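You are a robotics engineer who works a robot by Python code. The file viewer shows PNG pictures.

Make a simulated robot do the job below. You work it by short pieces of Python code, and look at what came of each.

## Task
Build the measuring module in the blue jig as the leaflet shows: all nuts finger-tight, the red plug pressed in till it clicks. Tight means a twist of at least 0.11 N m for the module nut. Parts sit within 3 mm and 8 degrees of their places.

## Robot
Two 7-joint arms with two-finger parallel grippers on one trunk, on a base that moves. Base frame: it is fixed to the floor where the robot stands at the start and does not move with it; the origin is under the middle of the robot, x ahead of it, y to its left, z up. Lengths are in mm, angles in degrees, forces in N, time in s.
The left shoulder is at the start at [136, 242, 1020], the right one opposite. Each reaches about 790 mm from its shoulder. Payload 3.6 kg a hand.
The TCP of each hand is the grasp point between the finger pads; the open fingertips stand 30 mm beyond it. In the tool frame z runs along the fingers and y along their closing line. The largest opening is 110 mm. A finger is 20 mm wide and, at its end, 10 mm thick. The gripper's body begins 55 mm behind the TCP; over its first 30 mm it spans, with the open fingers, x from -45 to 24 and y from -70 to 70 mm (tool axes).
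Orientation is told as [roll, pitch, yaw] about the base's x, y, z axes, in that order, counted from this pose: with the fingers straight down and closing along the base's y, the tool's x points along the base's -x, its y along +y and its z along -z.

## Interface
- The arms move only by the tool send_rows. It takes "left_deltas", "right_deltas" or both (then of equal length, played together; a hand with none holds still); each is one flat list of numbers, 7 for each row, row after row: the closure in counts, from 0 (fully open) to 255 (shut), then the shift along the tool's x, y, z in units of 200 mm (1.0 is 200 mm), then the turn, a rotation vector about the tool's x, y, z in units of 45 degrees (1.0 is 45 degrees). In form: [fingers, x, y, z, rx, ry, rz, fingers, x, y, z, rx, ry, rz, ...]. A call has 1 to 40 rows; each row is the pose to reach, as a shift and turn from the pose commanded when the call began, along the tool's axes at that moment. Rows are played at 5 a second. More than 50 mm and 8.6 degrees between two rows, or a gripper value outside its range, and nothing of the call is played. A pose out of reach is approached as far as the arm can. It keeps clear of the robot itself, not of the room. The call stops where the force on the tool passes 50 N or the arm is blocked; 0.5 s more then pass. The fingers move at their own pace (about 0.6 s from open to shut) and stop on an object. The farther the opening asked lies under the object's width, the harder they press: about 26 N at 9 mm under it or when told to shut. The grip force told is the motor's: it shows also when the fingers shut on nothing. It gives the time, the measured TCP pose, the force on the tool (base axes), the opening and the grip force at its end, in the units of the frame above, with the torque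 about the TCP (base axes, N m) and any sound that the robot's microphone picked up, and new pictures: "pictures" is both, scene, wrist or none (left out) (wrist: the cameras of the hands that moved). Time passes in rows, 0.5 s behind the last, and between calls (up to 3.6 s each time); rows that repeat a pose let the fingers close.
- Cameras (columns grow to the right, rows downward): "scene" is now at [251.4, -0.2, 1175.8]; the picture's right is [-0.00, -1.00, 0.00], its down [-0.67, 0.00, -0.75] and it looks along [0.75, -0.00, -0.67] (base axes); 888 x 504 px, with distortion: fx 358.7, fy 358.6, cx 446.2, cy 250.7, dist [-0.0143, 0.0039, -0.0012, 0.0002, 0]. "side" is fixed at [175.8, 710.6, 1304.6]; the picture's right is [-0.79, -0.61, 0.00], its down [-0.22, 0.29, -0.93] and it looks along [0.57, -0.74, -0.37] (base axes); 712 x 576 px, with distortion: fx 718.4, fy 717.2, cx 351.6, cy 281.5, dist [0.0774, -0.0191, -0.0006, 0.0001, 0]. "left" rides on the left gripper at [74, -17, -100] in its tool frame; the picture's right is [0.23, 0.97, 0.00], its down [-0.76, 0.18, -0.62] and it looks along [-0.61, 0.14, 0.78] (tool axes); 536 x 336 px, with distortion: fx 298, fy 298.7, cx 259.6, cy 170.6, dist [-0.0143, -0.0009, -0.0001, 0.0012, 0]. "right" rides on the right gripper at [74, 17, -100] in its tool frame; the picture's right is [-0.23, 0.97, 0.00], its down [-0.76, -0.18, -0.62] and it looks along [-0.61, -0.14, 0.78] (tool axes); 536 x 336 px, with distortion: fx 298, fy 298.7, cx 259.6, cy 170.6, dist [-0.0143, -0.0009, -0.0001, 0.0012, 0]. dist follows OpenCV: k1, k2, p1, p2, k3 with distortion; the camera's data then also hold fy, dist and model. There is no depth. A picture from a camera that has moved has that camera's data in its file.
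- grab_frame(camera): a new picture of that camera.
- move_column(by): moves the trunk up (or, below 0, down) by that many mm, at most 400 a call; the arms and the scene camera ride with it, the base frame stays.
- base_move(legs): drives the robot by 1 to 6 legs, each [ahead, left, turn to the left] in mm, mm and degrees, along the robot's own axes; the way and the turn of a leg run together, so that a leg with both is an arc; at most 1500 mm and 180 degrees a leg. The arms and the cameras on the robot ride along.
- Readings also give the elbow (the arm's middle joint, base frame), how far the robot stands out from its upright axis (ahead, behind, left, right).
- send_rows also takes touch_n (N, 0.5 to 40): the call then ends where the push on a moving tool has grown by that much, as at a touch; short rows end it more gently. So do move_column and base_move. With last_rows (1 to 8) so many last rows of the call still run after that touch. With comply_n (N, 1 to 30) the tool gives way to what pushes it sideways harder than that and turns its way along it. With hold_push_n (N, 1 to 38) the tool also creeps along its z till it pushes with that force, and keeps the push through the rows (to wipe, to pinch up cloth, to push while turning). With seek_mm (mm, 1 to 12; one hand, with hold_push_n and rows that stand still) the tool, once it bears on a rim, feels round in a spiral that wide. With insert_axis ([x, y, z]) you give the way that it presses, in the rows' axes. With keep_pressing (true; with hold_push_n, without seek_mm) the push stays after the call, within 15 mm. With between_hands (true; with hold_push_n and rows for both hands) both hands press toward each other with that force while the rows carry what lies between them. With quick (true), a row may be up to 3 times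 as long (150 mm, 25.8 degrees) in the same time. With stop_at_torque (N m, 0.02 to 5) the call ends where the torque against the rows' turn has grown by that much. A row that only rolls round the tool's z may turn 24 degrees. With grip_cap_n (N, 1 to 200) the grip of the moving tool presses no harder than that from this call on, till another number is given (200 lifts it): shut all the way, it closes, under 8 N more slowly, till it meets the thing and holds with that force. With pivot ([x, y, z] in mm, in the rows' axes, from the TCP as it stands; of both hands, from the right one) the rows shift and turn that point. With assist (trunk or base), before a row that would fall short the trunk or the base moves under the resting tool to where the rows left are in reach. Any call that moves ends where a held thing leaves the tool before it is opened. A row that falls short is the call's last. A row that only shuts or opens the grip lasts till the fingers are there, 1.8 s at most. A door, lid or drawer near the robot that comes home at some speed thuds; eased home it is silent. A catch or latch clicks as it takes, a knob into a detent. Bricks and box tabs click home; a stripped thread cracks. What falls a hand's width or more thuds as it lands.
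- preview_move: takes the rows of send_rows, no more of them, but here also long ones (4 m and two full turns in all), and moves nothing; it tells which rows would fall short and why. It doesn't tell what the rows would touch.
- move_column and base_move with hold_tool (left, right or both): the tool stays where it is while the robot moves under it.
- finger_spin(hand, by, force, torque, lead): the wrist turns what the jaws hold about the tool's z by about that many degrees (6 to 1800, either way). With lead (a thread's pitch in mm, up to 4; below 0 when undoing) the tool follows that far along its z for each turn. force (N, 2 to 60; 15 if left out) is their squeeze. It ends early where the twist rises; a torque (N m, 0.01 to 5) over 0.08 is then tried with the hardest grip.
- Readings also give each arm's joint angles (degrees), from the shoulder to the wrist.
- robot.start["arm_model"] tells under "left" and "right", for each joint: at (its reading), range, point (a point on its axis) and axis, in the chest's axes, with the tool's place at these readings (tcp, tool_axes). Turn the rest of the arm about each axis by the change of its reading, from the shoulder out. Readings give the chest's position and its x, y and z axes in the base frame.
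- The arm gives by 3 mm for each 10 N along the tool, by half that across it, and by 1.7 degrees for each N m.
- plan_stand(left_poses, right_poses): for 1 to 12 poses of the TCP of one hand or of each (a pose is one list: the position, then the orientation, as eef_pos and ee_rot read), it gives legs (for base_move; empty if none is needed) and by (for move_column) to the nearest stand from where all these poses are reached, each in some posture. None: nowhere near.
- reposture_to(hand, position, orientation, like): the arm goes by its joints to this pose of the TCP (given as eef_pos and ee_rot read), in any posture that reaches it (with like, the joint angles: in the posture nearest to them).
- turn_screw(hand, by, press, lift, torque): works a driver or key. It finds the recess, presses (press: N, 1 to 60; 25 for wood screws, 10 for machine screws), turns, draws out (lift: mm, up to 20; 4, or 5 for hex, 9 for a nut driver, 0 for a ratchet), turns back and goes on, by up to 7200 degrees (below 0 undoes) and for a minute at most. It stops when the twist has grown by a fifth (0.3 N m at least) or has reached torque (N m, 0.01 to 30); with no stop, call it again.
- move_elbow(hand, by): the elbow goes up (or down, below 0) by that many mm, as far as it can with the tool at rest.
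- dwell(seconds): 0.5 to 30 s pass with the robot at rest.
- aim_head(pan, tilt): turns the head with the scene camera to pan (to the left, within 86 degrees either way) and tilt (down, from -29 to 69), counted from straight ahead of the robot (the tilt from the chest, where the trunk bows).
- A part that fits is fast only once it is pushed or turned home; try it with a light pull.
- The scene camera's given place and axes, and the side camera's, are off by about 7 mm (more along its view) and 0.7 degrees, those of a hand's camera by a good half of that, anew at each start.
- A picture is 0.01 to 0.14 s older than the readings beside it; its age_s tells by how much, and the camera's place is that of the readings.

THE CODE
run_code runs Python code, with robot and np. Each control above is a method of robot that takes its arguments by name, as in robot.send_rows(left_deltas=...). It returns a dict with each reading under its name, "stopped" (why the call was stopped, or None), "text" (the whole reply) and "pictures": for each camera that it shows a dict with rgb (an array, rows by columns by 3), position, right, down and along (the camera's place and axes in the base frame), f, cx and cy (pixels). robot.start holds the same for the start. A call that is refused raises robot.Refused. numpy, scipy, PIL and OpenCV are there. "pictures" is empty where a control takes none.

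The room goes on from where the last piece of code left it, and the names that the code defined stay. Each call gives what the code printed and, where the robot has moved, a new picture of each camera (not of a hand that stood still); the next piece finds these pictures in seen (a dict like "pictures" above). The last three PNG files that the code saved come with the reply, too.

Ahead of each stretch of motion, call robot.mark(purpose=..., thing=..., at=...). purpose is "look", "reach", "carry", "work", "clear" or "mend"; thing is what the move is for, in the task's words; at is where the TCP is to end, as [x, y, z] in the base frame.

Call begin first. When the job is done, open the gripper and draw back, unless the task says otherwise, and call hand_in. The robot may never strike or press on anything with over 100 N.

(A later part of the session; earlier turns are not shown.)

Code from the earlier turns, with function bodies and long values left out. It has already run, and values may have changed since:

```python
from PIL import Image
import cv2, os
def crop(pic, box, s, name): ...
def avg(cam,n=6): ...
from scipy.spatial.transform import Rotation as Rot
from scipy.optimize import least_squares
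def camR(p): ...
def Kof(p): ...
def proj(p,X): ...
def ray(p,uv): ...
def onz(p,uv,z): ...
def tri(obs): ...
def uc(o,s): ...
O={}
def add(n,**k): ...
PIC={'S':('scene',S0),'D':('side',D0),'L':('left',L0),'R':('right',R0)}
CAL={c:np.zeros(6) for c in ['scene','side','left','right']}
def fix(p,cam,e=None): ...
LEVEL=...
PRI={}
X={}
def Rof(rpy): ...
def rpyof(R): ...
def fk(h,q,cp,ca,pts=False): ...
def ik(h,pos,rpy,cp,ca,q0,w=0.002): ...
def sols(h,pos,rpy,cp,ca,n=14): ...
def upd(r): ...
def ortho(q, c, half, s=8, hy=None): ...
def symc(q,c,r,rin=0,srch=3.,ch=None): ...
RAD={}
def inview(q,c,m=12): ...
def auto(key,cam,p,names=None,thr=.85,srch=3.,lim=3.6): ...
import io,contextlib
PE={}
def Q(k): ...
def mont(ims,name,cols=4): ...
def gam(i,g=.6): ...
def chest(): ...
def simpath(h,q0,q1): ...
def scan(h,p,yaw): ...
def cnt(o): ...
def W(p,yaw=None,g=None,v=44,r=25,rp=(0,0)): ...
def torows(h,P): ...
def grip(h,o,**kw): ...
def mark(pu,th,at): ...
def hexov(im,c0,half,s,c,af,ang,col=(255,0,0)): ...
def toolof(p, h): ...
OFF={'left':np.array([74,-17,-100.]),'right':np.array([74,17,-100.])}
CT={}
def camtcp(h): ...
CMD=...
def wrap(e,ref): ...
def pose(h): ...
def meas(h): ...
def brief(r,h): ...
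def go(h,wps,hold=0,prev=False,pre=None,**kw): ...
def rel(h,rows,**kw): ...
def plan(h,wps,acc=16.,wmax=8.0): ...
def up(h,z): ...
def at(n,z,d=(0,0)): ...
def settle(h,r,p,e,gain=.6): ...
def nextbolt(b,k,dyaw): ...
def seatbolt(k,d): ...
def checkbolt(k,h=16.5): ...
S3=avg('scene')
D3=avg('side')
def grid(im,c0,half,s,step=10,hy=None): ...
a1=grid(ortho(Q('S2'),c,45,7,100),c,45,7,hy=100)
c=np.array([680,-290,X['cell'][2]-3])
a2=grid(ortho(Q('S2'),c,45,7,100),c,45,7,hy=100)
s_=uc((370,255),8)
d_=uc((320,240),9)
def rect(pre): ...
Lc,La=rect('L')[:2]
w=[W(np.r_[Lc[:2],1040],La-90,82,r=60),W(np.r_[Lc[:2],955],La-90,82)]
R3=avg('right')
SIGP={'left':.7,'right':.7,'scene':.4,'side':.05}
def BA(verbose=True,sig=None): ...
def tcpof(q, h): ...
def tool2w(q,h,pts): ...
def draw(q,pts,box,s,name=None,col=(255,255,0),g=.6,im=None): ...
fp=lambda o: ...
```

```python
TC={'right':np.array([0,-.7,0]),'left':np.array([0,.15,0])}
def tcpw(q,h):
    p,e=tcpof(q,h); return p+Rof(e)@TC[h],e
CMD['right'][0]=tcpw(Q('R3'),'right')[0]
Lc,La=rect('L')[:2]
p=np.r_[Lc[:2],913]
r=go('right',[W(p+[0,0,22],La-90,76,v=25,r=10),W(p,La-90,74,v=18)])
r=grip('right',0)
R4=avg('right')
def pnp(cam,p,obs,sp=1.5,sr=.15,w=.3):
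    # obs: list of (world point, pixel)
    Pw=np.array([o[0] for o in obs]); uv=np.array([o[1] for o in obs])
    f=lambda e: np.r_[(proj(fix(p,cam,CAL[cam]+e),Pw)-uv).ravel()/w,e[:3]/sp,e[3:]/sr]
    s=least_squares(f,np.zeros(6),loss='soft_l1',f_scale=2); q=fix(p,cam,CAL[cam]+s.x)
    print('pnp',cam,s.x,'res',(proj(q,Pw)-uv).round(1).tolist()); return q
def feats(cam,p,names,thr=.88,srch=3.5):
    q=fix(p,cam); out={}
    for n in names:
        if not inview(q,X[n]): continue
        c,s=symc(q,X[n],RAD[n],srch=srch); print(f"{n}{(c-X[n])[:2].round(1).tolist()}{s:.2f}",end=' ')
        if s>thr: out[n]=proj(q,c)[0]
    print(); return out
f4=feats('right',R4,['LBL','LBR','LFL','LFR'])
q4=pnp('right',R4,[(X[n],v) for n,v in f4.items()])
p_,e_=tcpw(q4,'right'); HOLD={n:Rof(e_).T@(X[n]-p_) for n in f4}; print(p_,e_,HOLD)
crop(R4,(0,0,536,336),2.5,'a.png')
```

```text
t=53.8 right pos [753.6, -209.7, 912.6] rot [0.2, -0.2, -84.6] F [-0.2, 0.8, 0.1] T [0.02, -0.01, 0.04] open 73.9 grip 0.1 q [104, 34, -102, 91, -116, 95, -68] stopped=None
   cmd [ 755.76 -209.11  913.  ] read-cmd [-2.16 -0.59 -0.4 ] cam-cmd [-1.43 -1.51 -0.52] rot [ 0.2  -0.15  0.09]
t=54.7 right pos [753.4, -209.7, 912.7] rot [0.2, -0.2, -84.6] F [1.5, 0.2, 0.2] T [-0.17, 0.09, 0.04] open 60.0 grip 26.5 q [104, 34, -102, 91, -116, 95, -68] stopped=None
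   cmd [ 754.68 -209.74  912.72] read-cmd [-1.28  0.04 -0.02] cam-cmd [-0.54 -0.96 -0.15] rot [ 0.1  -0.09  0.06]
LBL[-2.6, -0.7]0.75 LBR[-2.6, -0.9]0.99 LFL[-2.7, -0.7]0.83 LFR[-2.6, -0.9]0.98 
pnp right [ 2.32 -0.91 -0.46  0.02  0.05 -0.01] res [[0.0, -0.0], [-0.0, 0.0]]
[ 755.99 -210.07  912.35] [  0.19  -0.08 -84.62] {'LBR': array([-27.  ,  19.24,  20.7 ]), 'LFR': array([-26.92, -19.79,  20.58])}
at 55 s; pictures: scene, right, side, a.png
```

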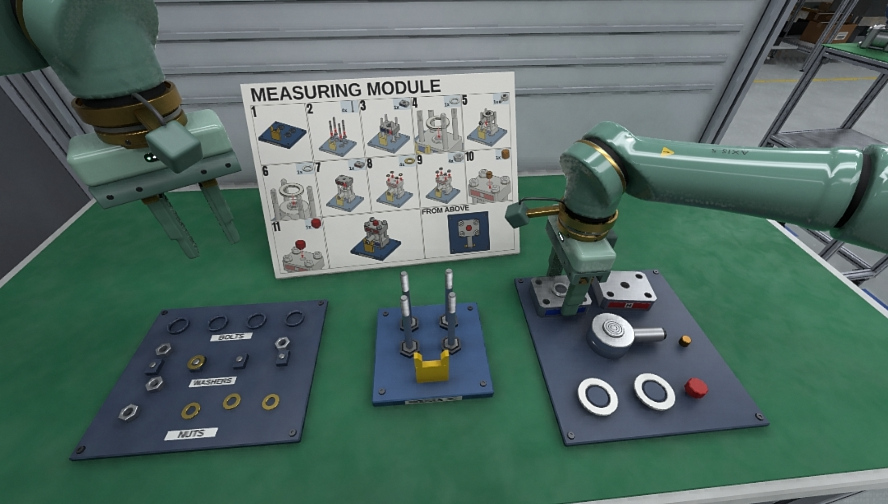

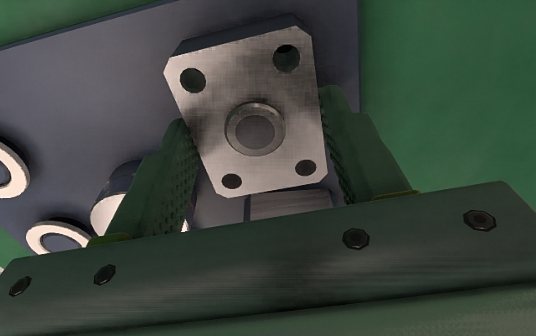

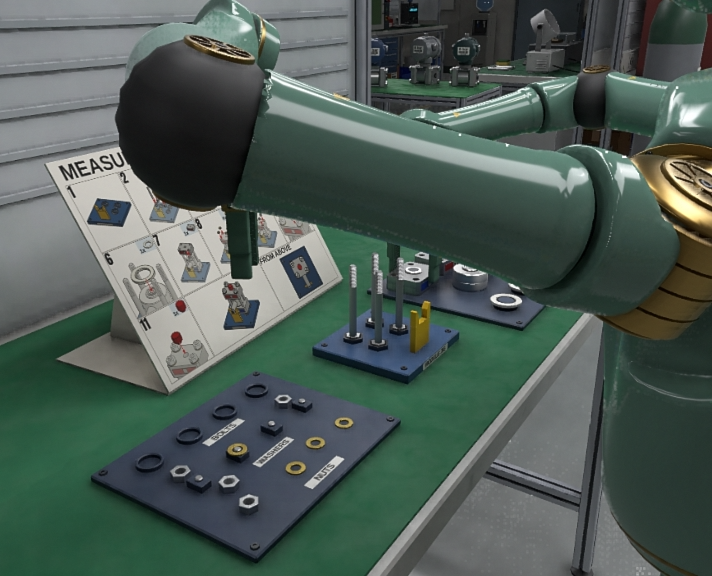

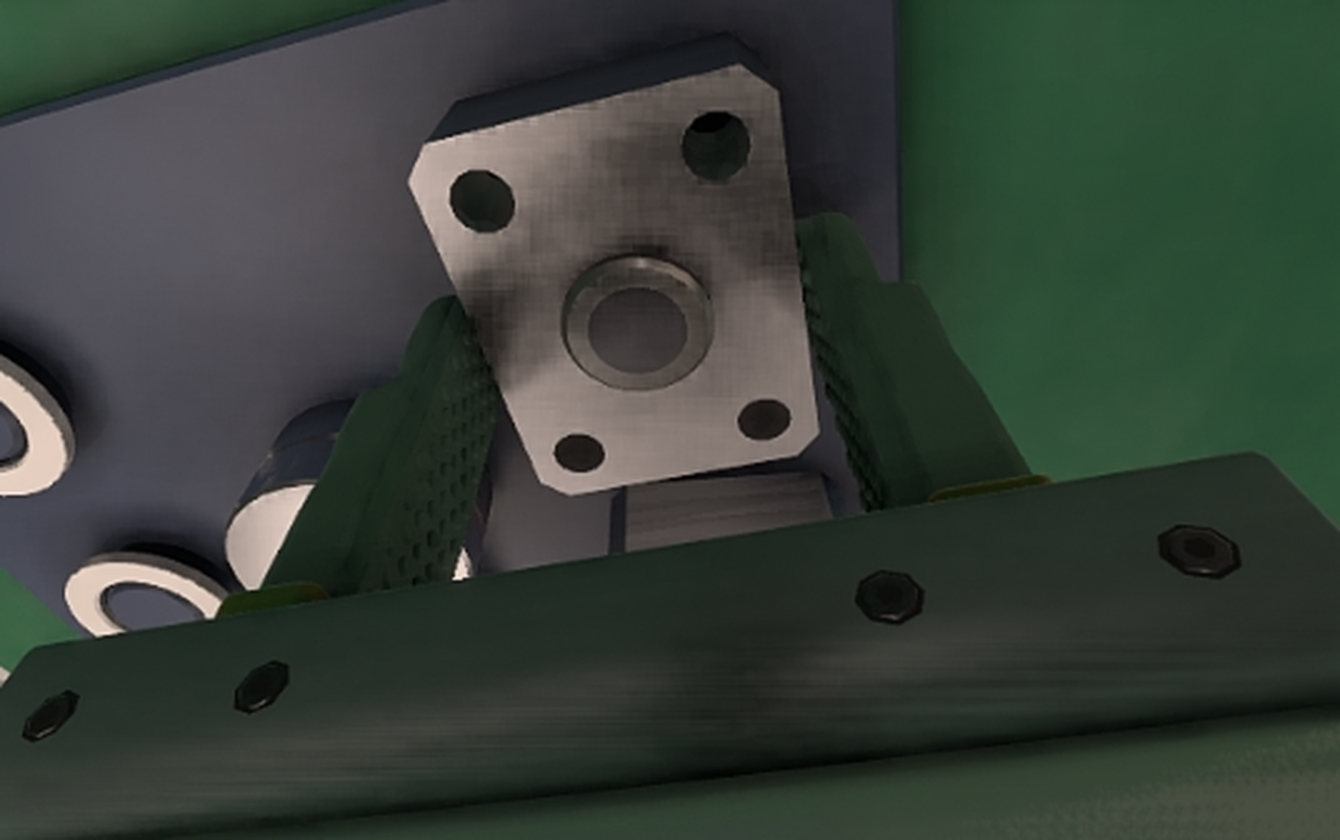

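```python
from scipy.ndimage import map_coordinates, gaussian_filter1d
def circ(q,c,r,pol=0,dr=2.5,ch=None,angs=None,it=3,ret=False,fixr=False):
    # fit a level circle of about radius r; pol=+1: brighter outside, -1: darker outside
    im=q['rgb'].astype(float); im=im.mean(2) if ch is None else ch(im)
    c=np.array(c,float); A=np.radians(np.arange(0,360,6) if angs is None else angs); U=np.c_[np.cos(A),np.sin(A)]
    for i in range(it):
        rs=np.arange(r-dr,r+dr,.05); Pp=c[:2]+rs[None,:,None]*U[:,None,:]
        uv=proj(q,np.c_[Pp.reshape(-1,2),np.full(Pp.size//2,c[2])])
        v=map_coordinates(im,[uv[:,1],uv[:,0]],order=3,mode='nearest').reshape(len(A),-1)
        g=gaussian_filter1d(v,4,axis=1,order=1,mode='nearest'); g=g*pol if pol else np.abs(g)
        k=g.argmax(1); wgt=g.max(1); ok=(wgt>.25*np.median(wgt))&(k>1)&(k<len(rs)-2)
        E=c[:2]+rs[k][:,None]*U; E=E[ok]
        s=least_squares(lambda x:np.hypot(*(E-x[:2]).T)-(r if fixr else x[2]),np.r_[c[:2],r],loss='cauchy',f_scale=.15)
        c[:2]=s.x[:2]; r=r if fixr else s.x[2]; dr=max(1.,dr*.6)
    inl=(np.abs(s.fun)<.25).sum()/len(A)
    return c,r,inl
for n in('LBL','LBR','LFL','LFR'): c,rr,i=circ(q4,X[n],5.5,1); print(n,c-X[n],round(rr,2),round(i,2))
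CMD['right'][0]=p_.copy()
JC=(rect('t')[0]+rect('k')[0])/2; JA=4.8
tgt=np.r_[JC[:2]+[.3,-1.0],1032]
mark('carry','L flange',tgt)
r=go('right',[W(up('right',1052),-84.8,r=45,v=35),W(tgt+[0,0,20],-85.1,r=16),W(tgt,-85.1,v=12)])
R5=avg('right'); S5=avg('scene'); D5=avg('side')
crop(R5,(0,0,536,336),2.7,'a.png'); crop(S5,(370,190,500,410),6,'b.png'); crop(D5,(320,220,440,370),8,'c.png')
```

```text
LBL [0.02 0.1  0.  ] 5.37 0.9
LBR [-0.02 -0.06  0.  ] 5.34 1.0
LFL [-0.14  0.12  0.  ] 5.37 1.0
LFR [-0.01 -0.04  0.  ] 5.32 1.0
t=57.6 right pos [686.5, -15.7, 1031.5] rot [-0.2, 0.2, -84.9] F [-0.3, -0.8, -8.1] T [-0.03, 0.01, 0.01] open 60.0 grip 26.0 q [114, 8, -92, 87, -112, 110, -52] stopped=None
   cmd [ 687.4   -14.59 1032.  ] read-cmd [-0.9  -1.11 -0.5 ] cam-cmd [-2.13 -0.18 -0.82] rot [-0.16  0.24  0.23]
at 58 s; pictures: scene, right, side, a.png, b.png, c.png
```

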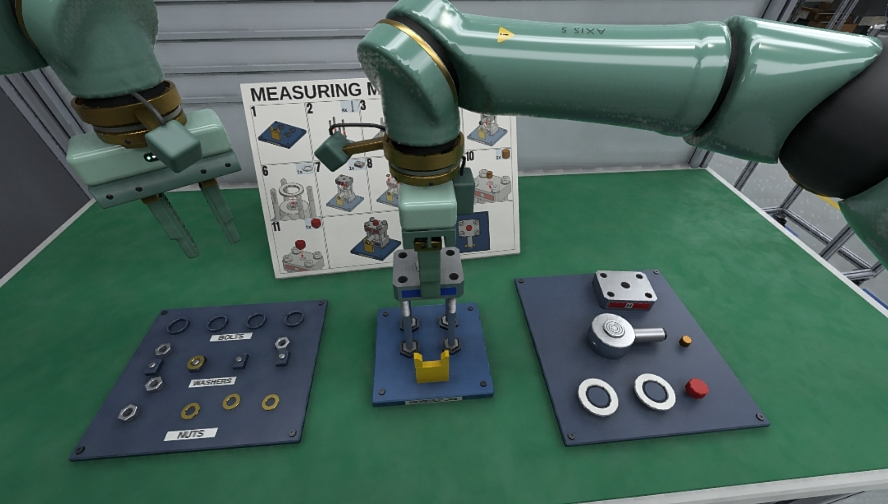

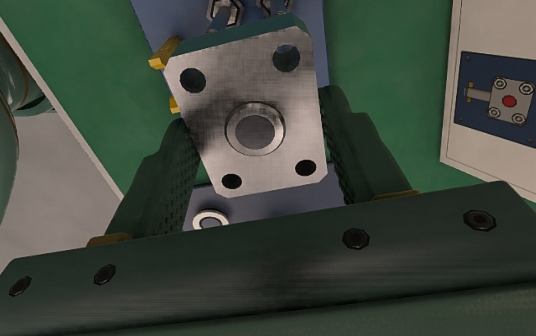

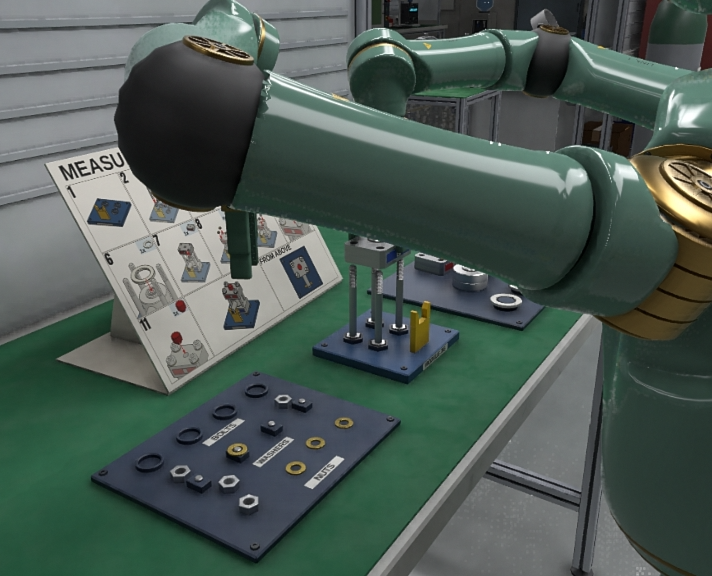

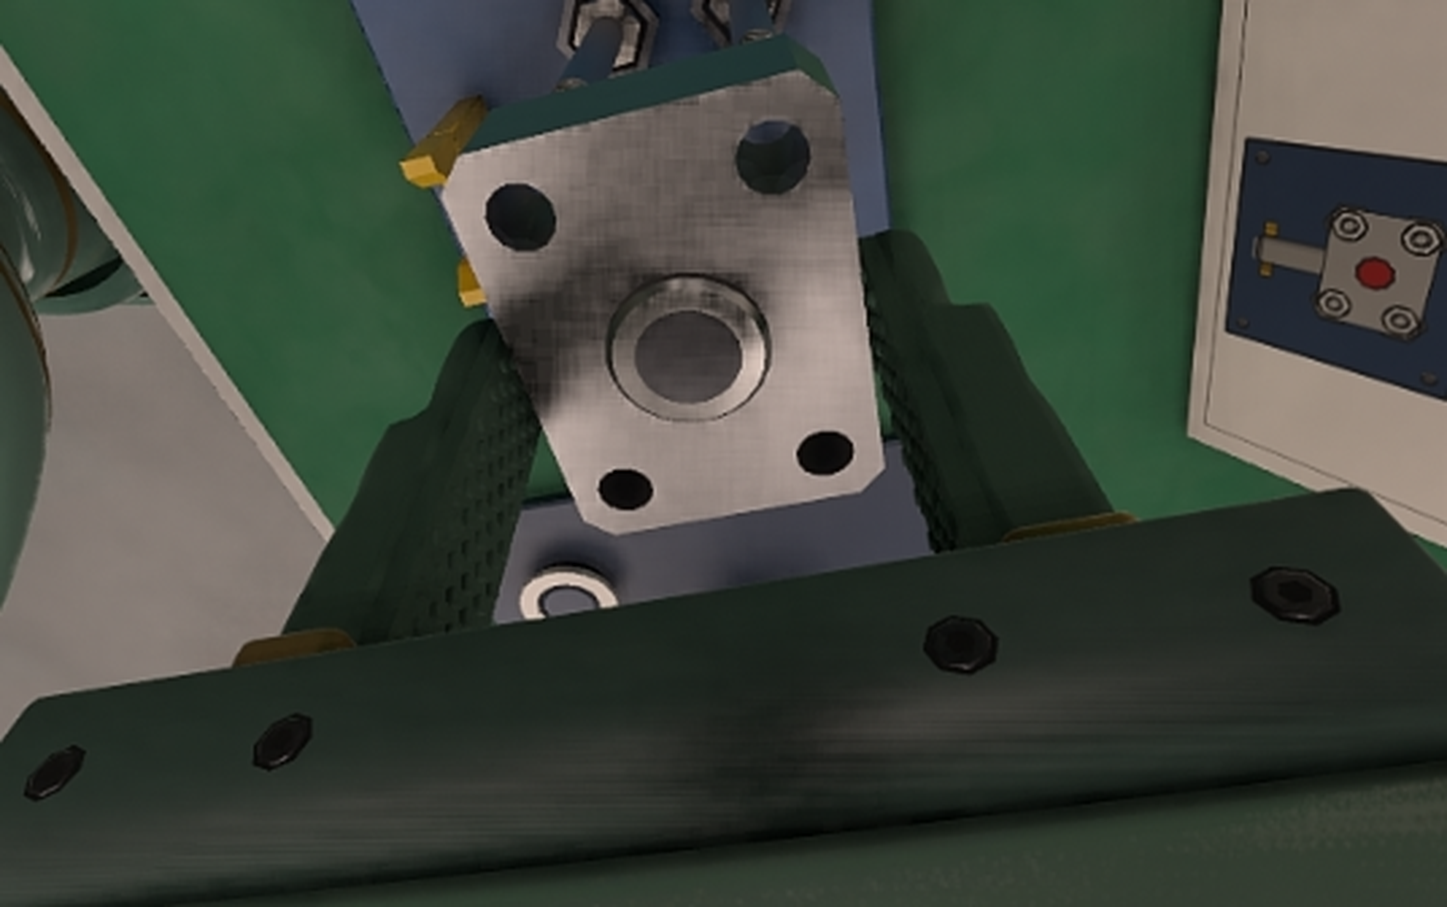

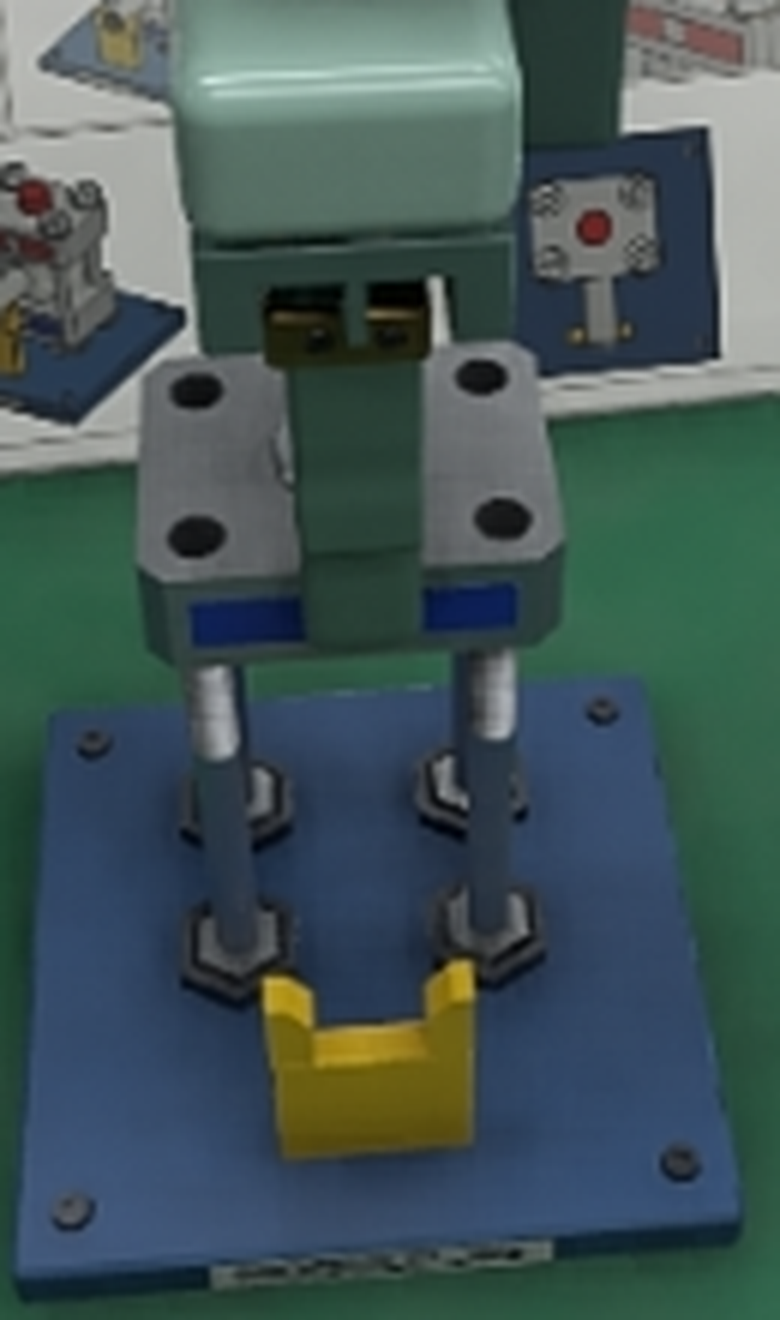

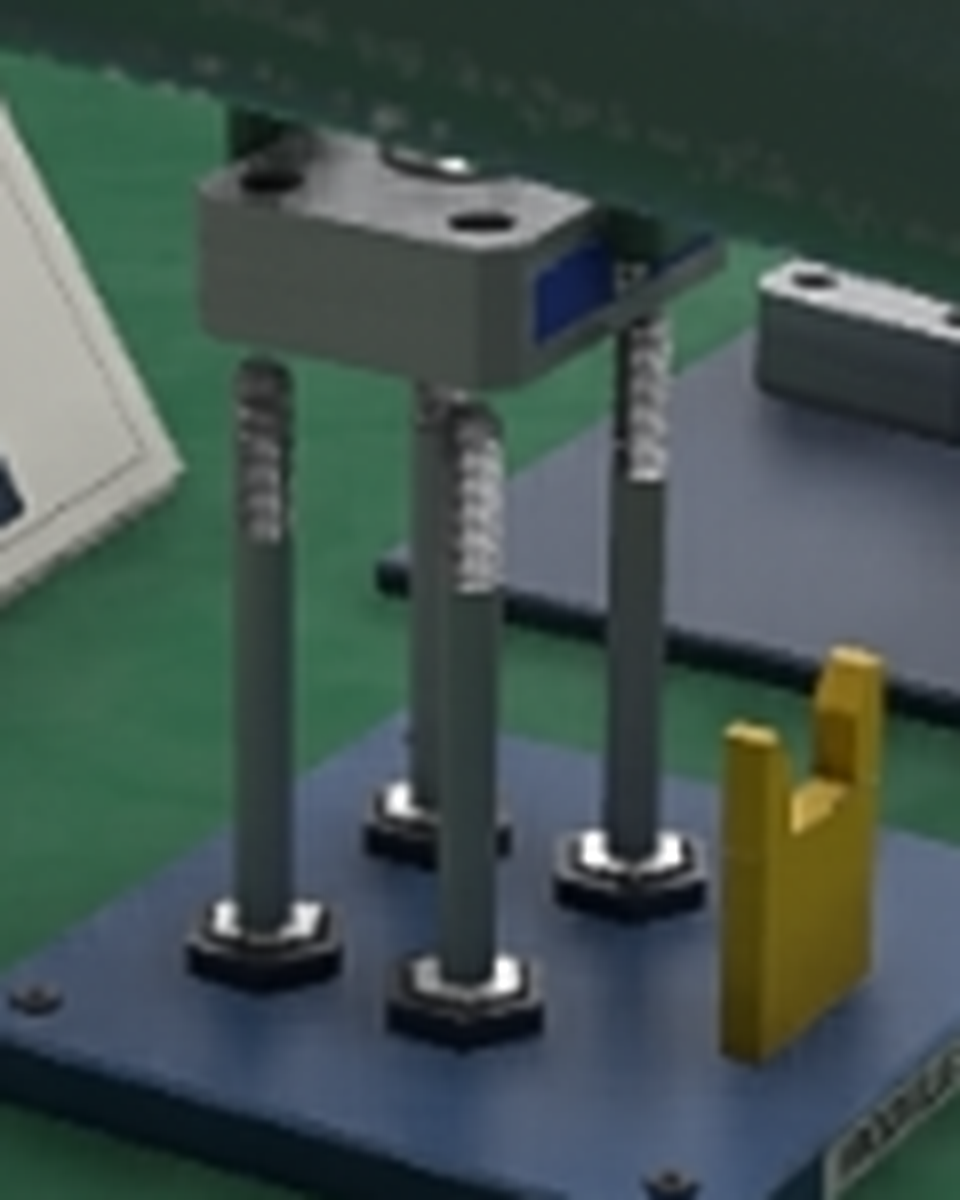

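```python
s_=uc((370,190),6); d_=uc((320,220),8)
def tmatch(ref,cur,uv,h=7,sr=3):
    # subpixel shift of a patch between two pictures of (nearly) the same camera pose
    a=cv2.getRectSubPix(ref['rgb'].astype(np.float32).mean(2),(2*h+1,2*h+1),tuple(map(float,uv))); I=cur['rgb'].astype(np.float32).mean(2)
    a=(a-a.mean())/a.std()
    def f(d):
        b=cv2.getRectSubPix(I,(2*h+1,2*h+1),(float(uv[0]+d[0]),float(uv[1]+d[1]))); return ((b-b.mean())/b.std()-a).ravel()
    g=min(((np.sum(f((x,y))**2),x,y) for x in range(-sr,sr+1) for y in range(-sr,sr+1)))
    s=least_squares(f,np.array(g[1:],float)+.1,diff_step=None,x_scale=1,jac=lambda d:np.stack([(f(d+e)-f(d-e))/.2 for e in np.eye(2)*.1],1)); return np.array(uv)+s.x,np.mean(s.fun**2)
def scene_now(p,names=('jBL','jBR','jFL','jFR','ltFR','rtFL','ltBR','rtBL','ltFL','rtFR')):
    q3=Q('S3'); obs=[]
    for n in names:
        uv,e=tmatch(S3,p,proj(q3,X[n])[0],h=5)
        if e<.12: obs.append((X[n],uv))
    with contextlib.redirect_stdout(io.StringIO()): q=pnp('scene',p,obs,sp=1,sr=.15,w=.1)
    print('scene refs',len(obs),np.abs(proj(q,np.array([o[0] for o in obs]))-np.array([o[1] for o in obs])).max().round(2)); return q
def side_now(p): return fix(p,'side',CAL['side']+PE['D3'])
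qs=scene_now(S5); qd=side_now(D5)
LOC={'BL':(19.5,28),'BR':(19.5,-28),'FL':(-19.5,28),'FR':(-19.5,-28)}
def fitflange(views,z0,c0,a0):
    obs=[]
    for q,ks in views:
        for k,uv in ks.items():
            c,s=symc(q,onz(q,uv,z0),7.5,srch=1.5); obs.append((q,k,proj(q,c)[0])); print(k,round(s,2),end='; ')
    def pts(x,k):
        a=np.radians(x[3]); l=LOC[k]; return np.array([x[0]+l[0]*np.cos(a)-l[1]*np.sin(a),x[1]+l[0]*np.sin(a)+l[1]*np.cos(a),x[2]])
    s=least_squares(lambda x:np.r_[np.concatenate([proj(q,pts(x,k))[0]-uv for q,k,uv in obs])/.15,(x[2]-z0)/1.],np.r_[c0[:2],z0,a0]); print('\nfit',s.x,(s.fun*.15).round(2))
    for k in LOC: print(k,(pts(s.x,k)-X['t'+k])[:2])
    return s.x
fx=fitflange([(qs,dict(BL=s_(196,390),BR=s_(482,377),FL=s_(196,537),FR=s_(503,518))),(qd,dict(BL=d_(272,181),FL=d_(483,221)))],1011,JC,4.8)
print(rect('t'),rect('k'))
```

```text
scene refs 6 0.28
BL 0.98; BR 0.98; FL 0.98; FR 0.98; BL 0.96; FL 0.95; 
fit [ 686.46  -14.92 1012.04    4.92] [ 0.04  0.17  0.13 -0.17 -0.05  0.14 -0.07 -0.04  0.03 -0.08 -0.12  0.03  0.16]
BL [-0.63 -1.29]
BR [-0.25 -1.31]
FL [-0.11 -1.2 ]
FR [-0.74 -1.21]
(array([686.89, -13.66, 980.91]), np.float64(5.047987529899958), np.float64(39.01908614131537), np.float64(55.99591921936991)) (array([687.3 , -13.51, 878.45]), np.float64(4.683070682500465), np.float64(38.98362237326728), np.float64(56.194348765930364))
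at 58 s; pictures: none, as the robot has not moved
```

```python
mark('carry','L flange',[687.3,-14.5,925])
d=np.array([.55,1.3,0])
zs=[1.5,3.5,5,6.5,8,10,13,17]+list(np.arange(22,103,5.))+[104.5,106.5,108,109.5,111]
r=rel('right',[(0,d*min(1,z/3)+[0,0,-z]) for z in zs],touch_n=6)
Dn=avg('side',3); crop(Dn,(320,220,440,370),8,'c.png')
```

```text
t=64.3 right pos [686.5, -12.9, 925.9] rot [0.0, 0.1, -84.9] F [-0.4, -0.2, -6.9] T [-0.06, -0.07, -0.01] open 60.0 grip 25.9 q [103, 8, -98, 88, -118, 99, -45] stopped=stopped in row 30 (right hand): the force on the tool changed by as much as was asked; the commanded pose now lies on the row's line, as far along as the tool got
   cmd [687.95 -13.29 921.  ] read-cmd [-1.45  0.39  4.9 ] cam-cmd [-1.18 -0.33  2.63] rot [-0.02  0.16  0.13]
at 64 s; pictures: scene, right, side, c.png
```

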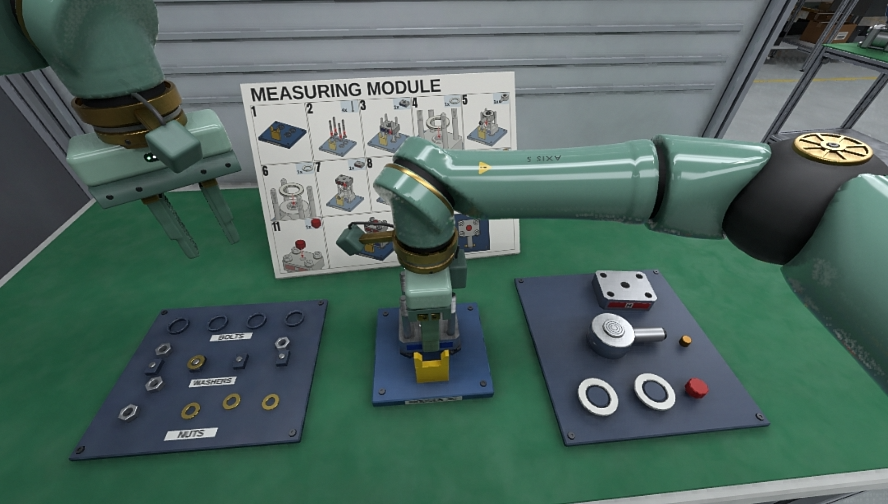

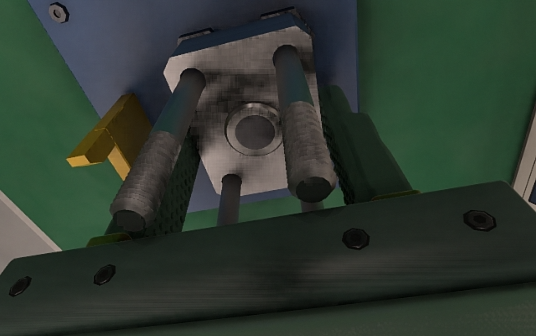

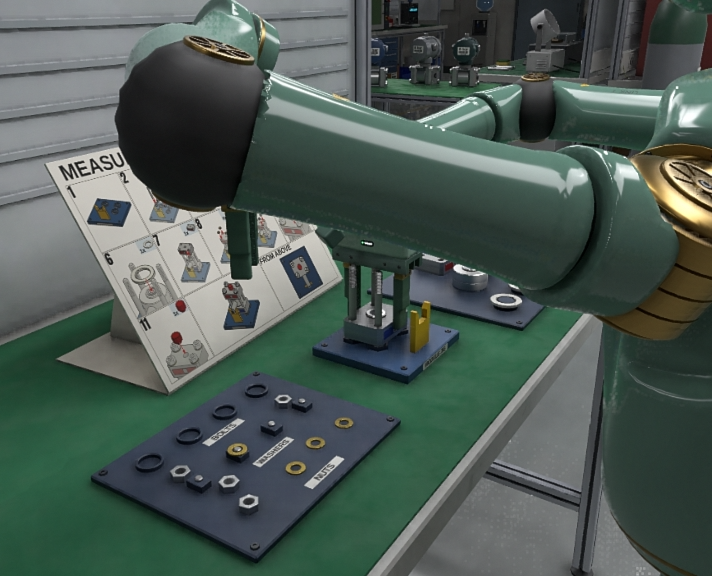

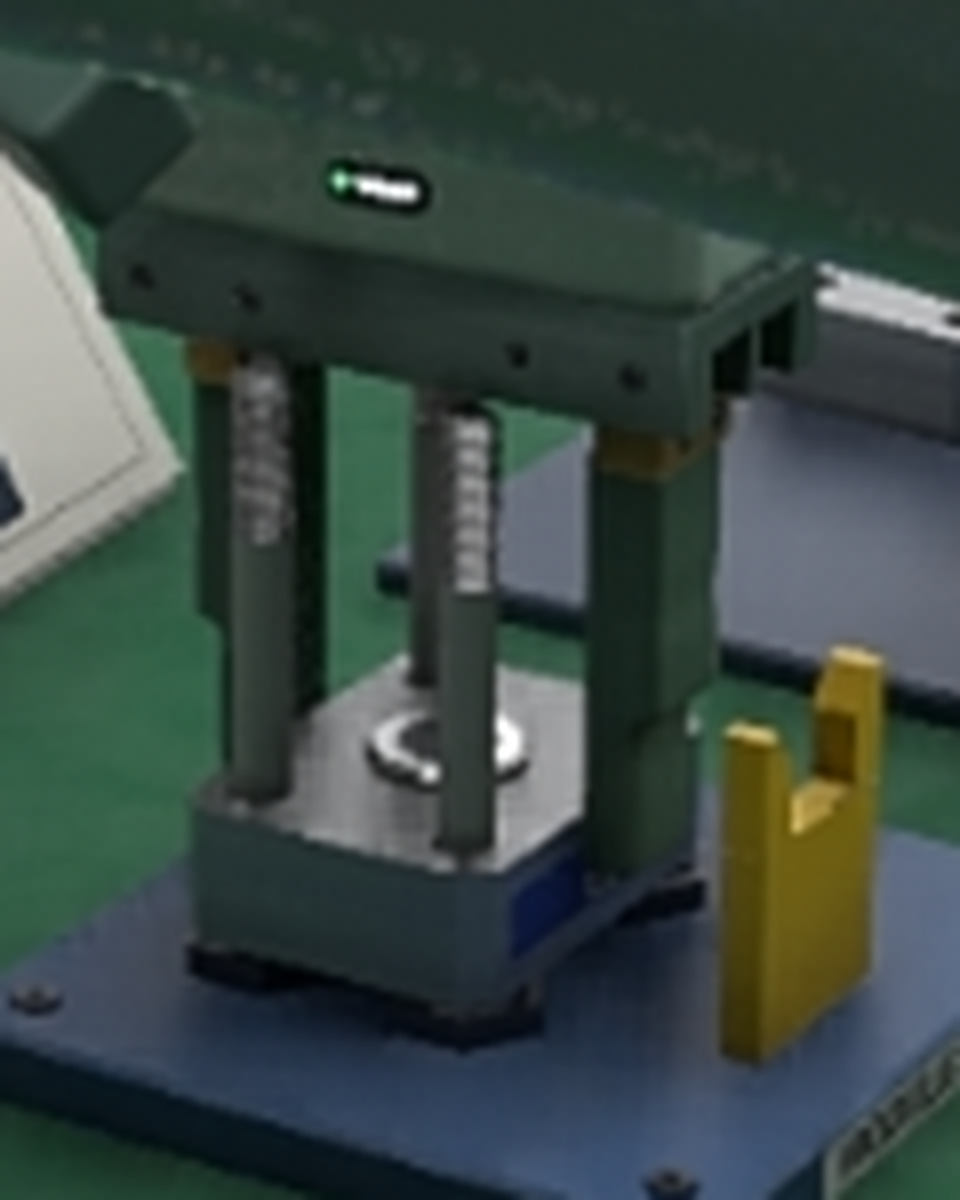

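```python
q3=Q('S3')
for n in('g1','g2'):
    for q in (q3,Q('S2'),Q('R2')):
        a=circ(q,X[n],22,-1,dr=3,angs=np.arange(-100,60,4)); b=circ(q,X[n],14,1,dr=2); print(n,a[0]-X[n],round(a[1],2),round(a[2],2),b[0]-X[n],round(b[1],2),round(b[2],2))
CAL['right'][0]+=1.5
for k in ('R3',): PE[k][0]-=1.5
for k in ('R','R1','R2'): PE[k][0]-=1.5
# keep the finger-to-camera relation as measured
def tcpof(q,h):
    e=CAL0[h]; R2=camR(q); R=Rot.from_rotvec(np.radians(e[3:])).as_matrix()@R2; pos=q['position']-e[:3]@R
    Rt=R.T@CT[h]; return pos-Rt@OFF[h],rpyof(Rt)
CAL0={h:CAL[h].copy() for h in('left','right')}; CAL0['right'][0]-=1.5
mark('clear','L flange',up('right',1030))
grip('right',70)
mark('reach','gasket',at('g1',904))
r=go('right',[W(up('right',1042),-85,70,r=22,v=35),W(at('g1',1030),-85,62,r=50),W(at('g1',935),-85,62)])
R6=avg('right'); S6=avg('scene'); crop(R6,(0,0,536,336),2.7,'a.png'); crop(S6,(370,255,500,410),7,'b.png')
```

```text
g1 [ 0.36 -0.25  0.  ] 22.95 0.92 [ 0.06 -0.09  0.  ] 14.6 0.72
g1 [ 0.12 -0.01  0.  ] 22.93 0.9 [-0.28  0.21  0.  ] 14.56 0.77
g1 [0.34 0.11 0.  ] 22.91 0.85 [0.21 0.28 0.  ] 14.52 0.78
g2 [ 0.71 -0.35  0.  ] 22.79 0.9 [ 0.11 -0.02  0.  ] 14.5 0.73
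g2 [ 0.32 -0.09  0.  ] 22.87 0.9 [-0.14  0.15  0.  ] 14.54 0.6
g2 [0.32 0.07 0.  ] 23.01 0.75 [0.17 0.15 0.  ] 14.53 0.77
t=65.3 right pos [686.5, -12.6, 925.1] rot [-0.2, 0.1, -85.2] F [-0.5, -0.8, 1.1] T [0.03, -0.02, 0.02] open 69.8 grip 0.0 q [103, 8, -98, 88, -118, 99, -45] stopped=None
   cmd [686.63 -13.26 924.76] read-cmd [-0.13  0.66  0.34] cam-cmd [-1.01  0.61 -0.86] rot [-0.13 -0.02 -0.27]
t=68.6 right pos [594.4, -220.8, 934.1] rot [-0.1, -0.2, -85.2] F [0.6, 0.0, 0.5] T [-0.02, 0.0, 0.0] open 61.9 grip 0.1 q [108, 50, -100, 131, -121, 101, -45] stopped=None
   cmd [ 595.97 -220.04  935.  ] read-cmd [-1.57 -0.76 -0.9 ] cam-cmd [-0.54 -0.79 -0.65] rot [-0.08 -0.15 -0.24]
at 69 s; pictures: scene, right, side, a.png, b.png
```

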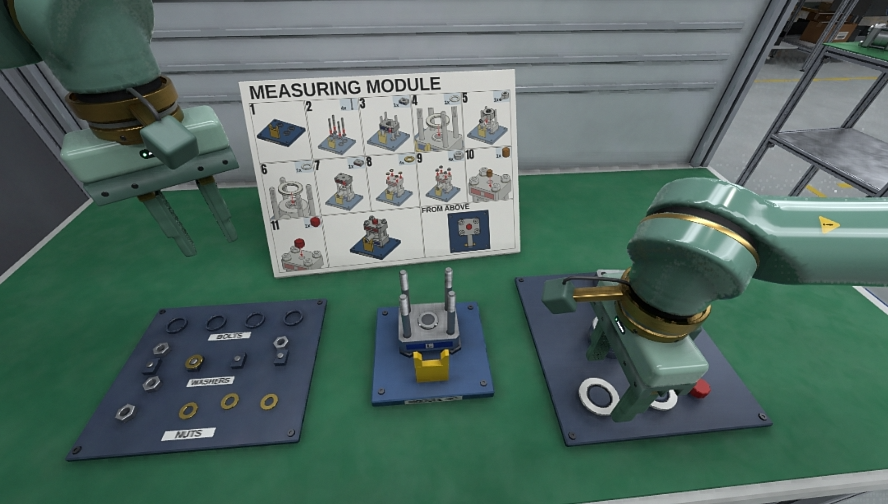

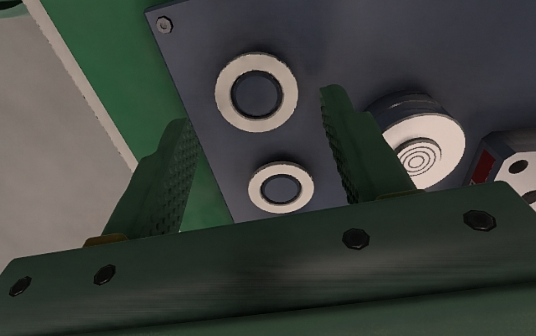

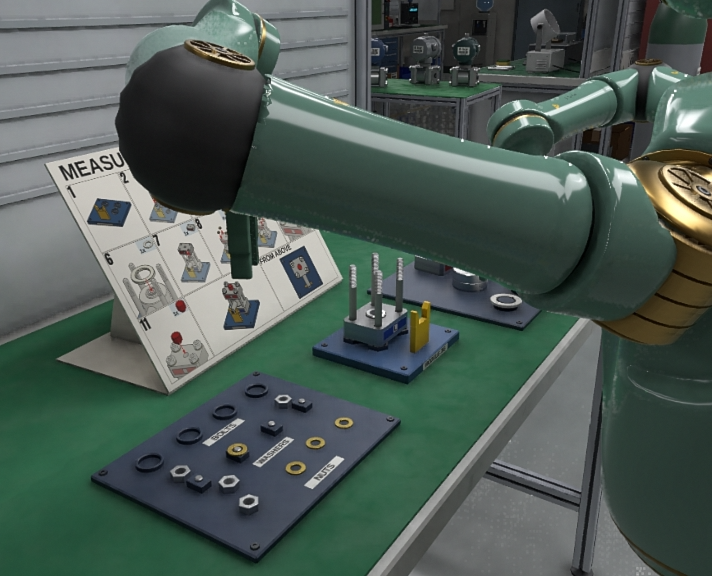

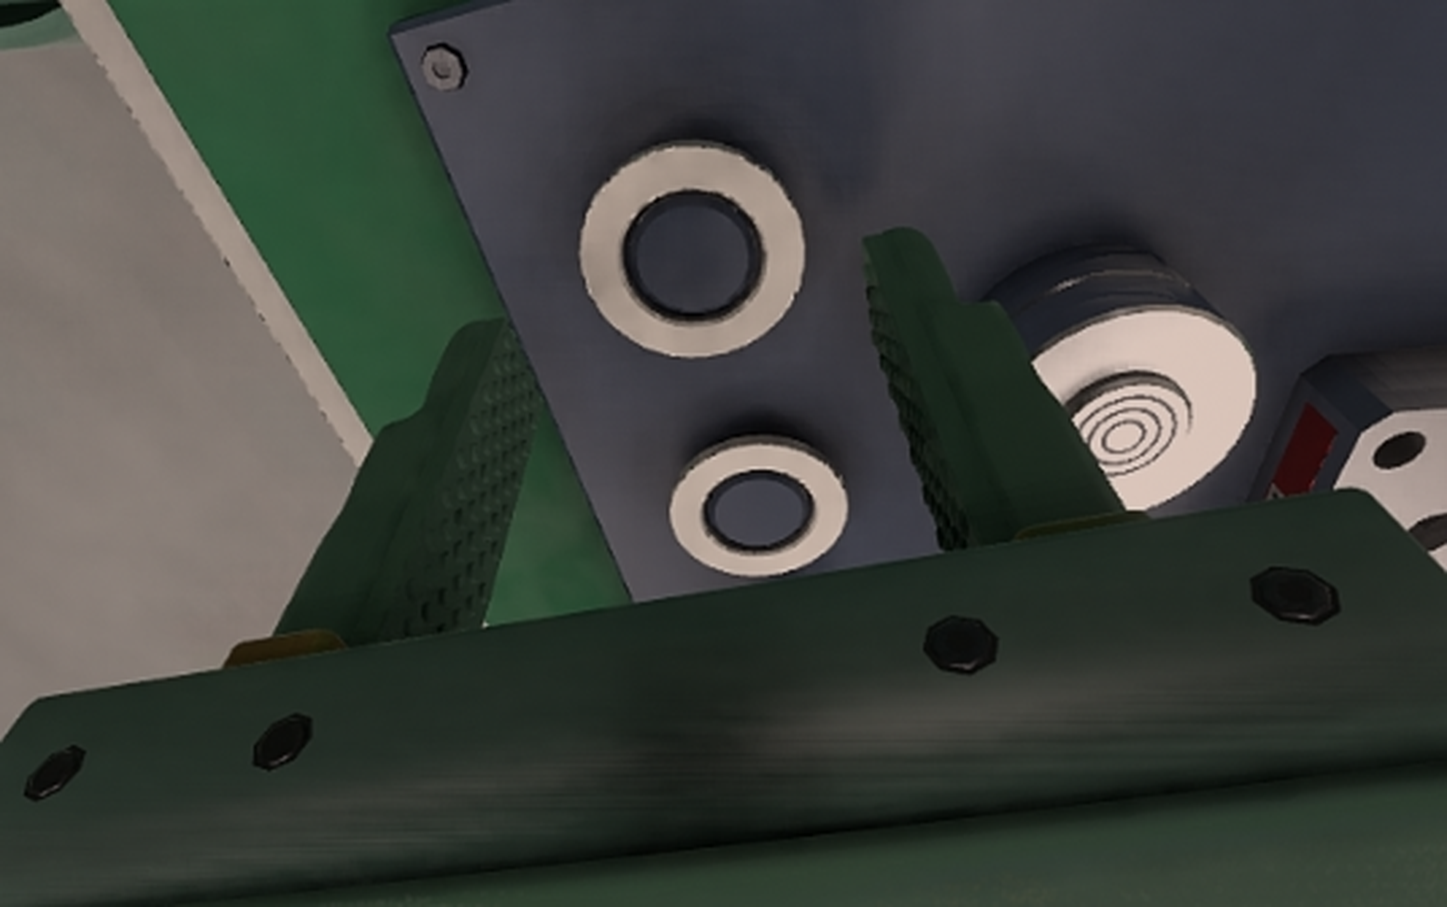

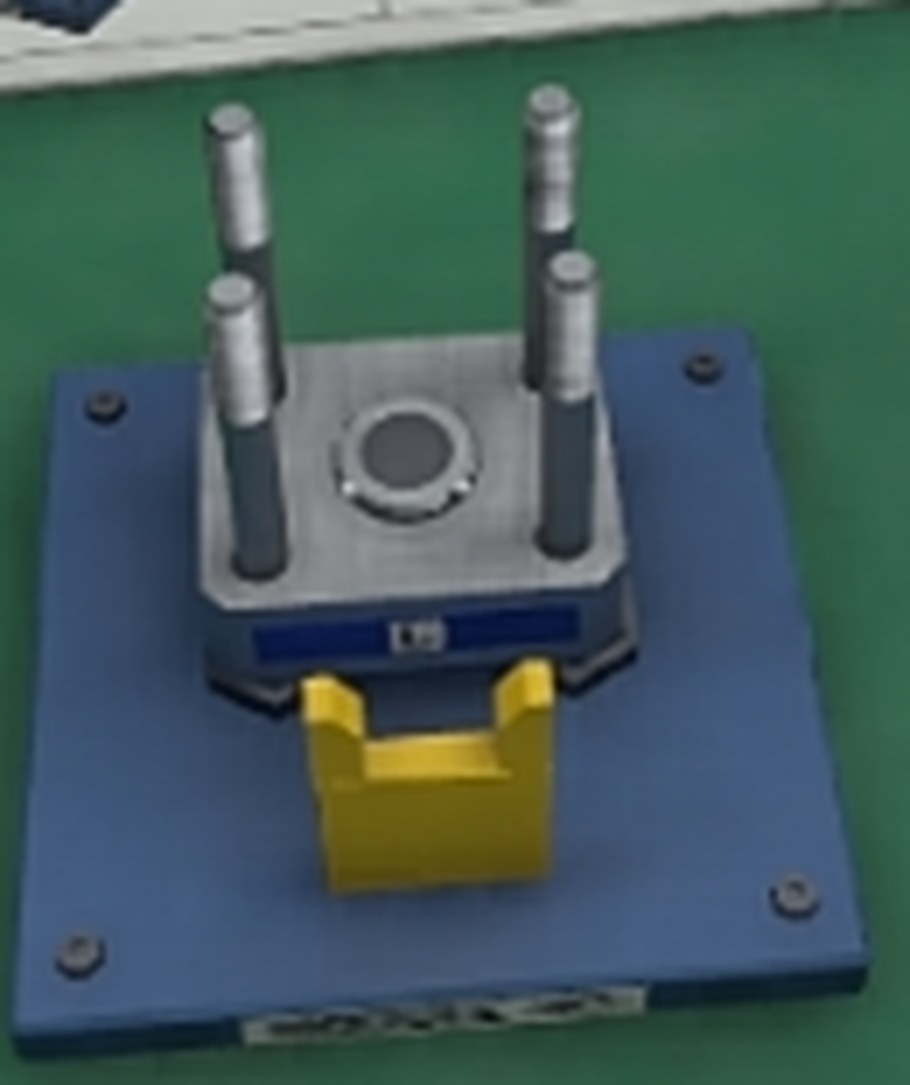

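```python
a=uc((0,0),2.7); q=fix(R6,'right')
obs=[(X['rtFL'],a(443,69)),(X['cell'],a(1126,435))]
for n in('g1','g2'):
    c,rr,i=circ(q,X[n],23,-1,dr=3,angs=np.arange(-190,10,4)); print(n,c-X[n],rr,i); obs.append((X[n],proj(q,c)[0]))
c,rr,i=circ(q,X['HFL'],5.35,1); print(c-X['HFL'],rr,i); obs.append((X['HFL'],proj(q,c)[0]))
q6=pnp('right',R6,obs); print(tcpw(q6,'right'),CMD['right'])
for n in('g1','g2'):
    c,rr,i=circ(q6,X[n],23,-1,dr=3,angs=np.arange(-190,10,4)); print(n,c,rr,i)
T=np.radians(np.arange(0,360,12))
ring=lambda c,r,z=None:np.c_[c[0]+r*np.cos(T),c[1]+r*np.sin(T),np.full(len(T),c[2] if z is None else z)]
im=draw(q6,ring(X['g2'],23),(235,145,330,225),12,col=(255,0,0)); im=draw(q6,ring(X['g2'],23,X['g2'][2]-4)[:15],(235,145,330,225),12,'a.png',im=im)
qs=scene_now(S6); qd=side_now(avg('side'))
s_=uc((370,255),7)
c,rr,i=circ(qs,np.r_[JC[:2],908],9,1); print('boss',c,rr,i)
draw(qd,np.r_[ring(np.r_[JC[:2],908],9)[::2],ring(np.r_[JC[:2],904.5],14)[::2]],(335,295,425,355),12,'b.png',g=1);
```

```text
g1 [ 0.18 -0.18  0.  ] 22.772812960105433 0.94
g2 [ 0.33 -0.05  0.  ] 22.75419511143762 1.0
[-0.69 -0.05  0.  ] 5.283640011254531 0.9666666666666667
pnp right [-0.49  0.24 -0.95  0.07  0.05  0.02] res [[-0.0, -0.1], [-0.4, 0.5], [0.2, 0.1], [-0.1, -0.1], [0.2, -0.3]]
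(array([ 595.91, -220.54,  935.16]), array([ -0.  ,  -0.05, -85.27])) [array([ 595.34, -220.51,  934.54]), array([ -0.03,  -0.06, -85.1 ])]
g1 [ 595.85 -219.95  879.39] 22.897733564179134 0.92
g2 [ 601.9  -291.7   879.63] 22.862802752441887 1.0
scene refs 7 0.3
boss [687.74 -12.6  908.  ] 8.92101637813852 0.8
at 69 s; pictures: a.png, b.png
```

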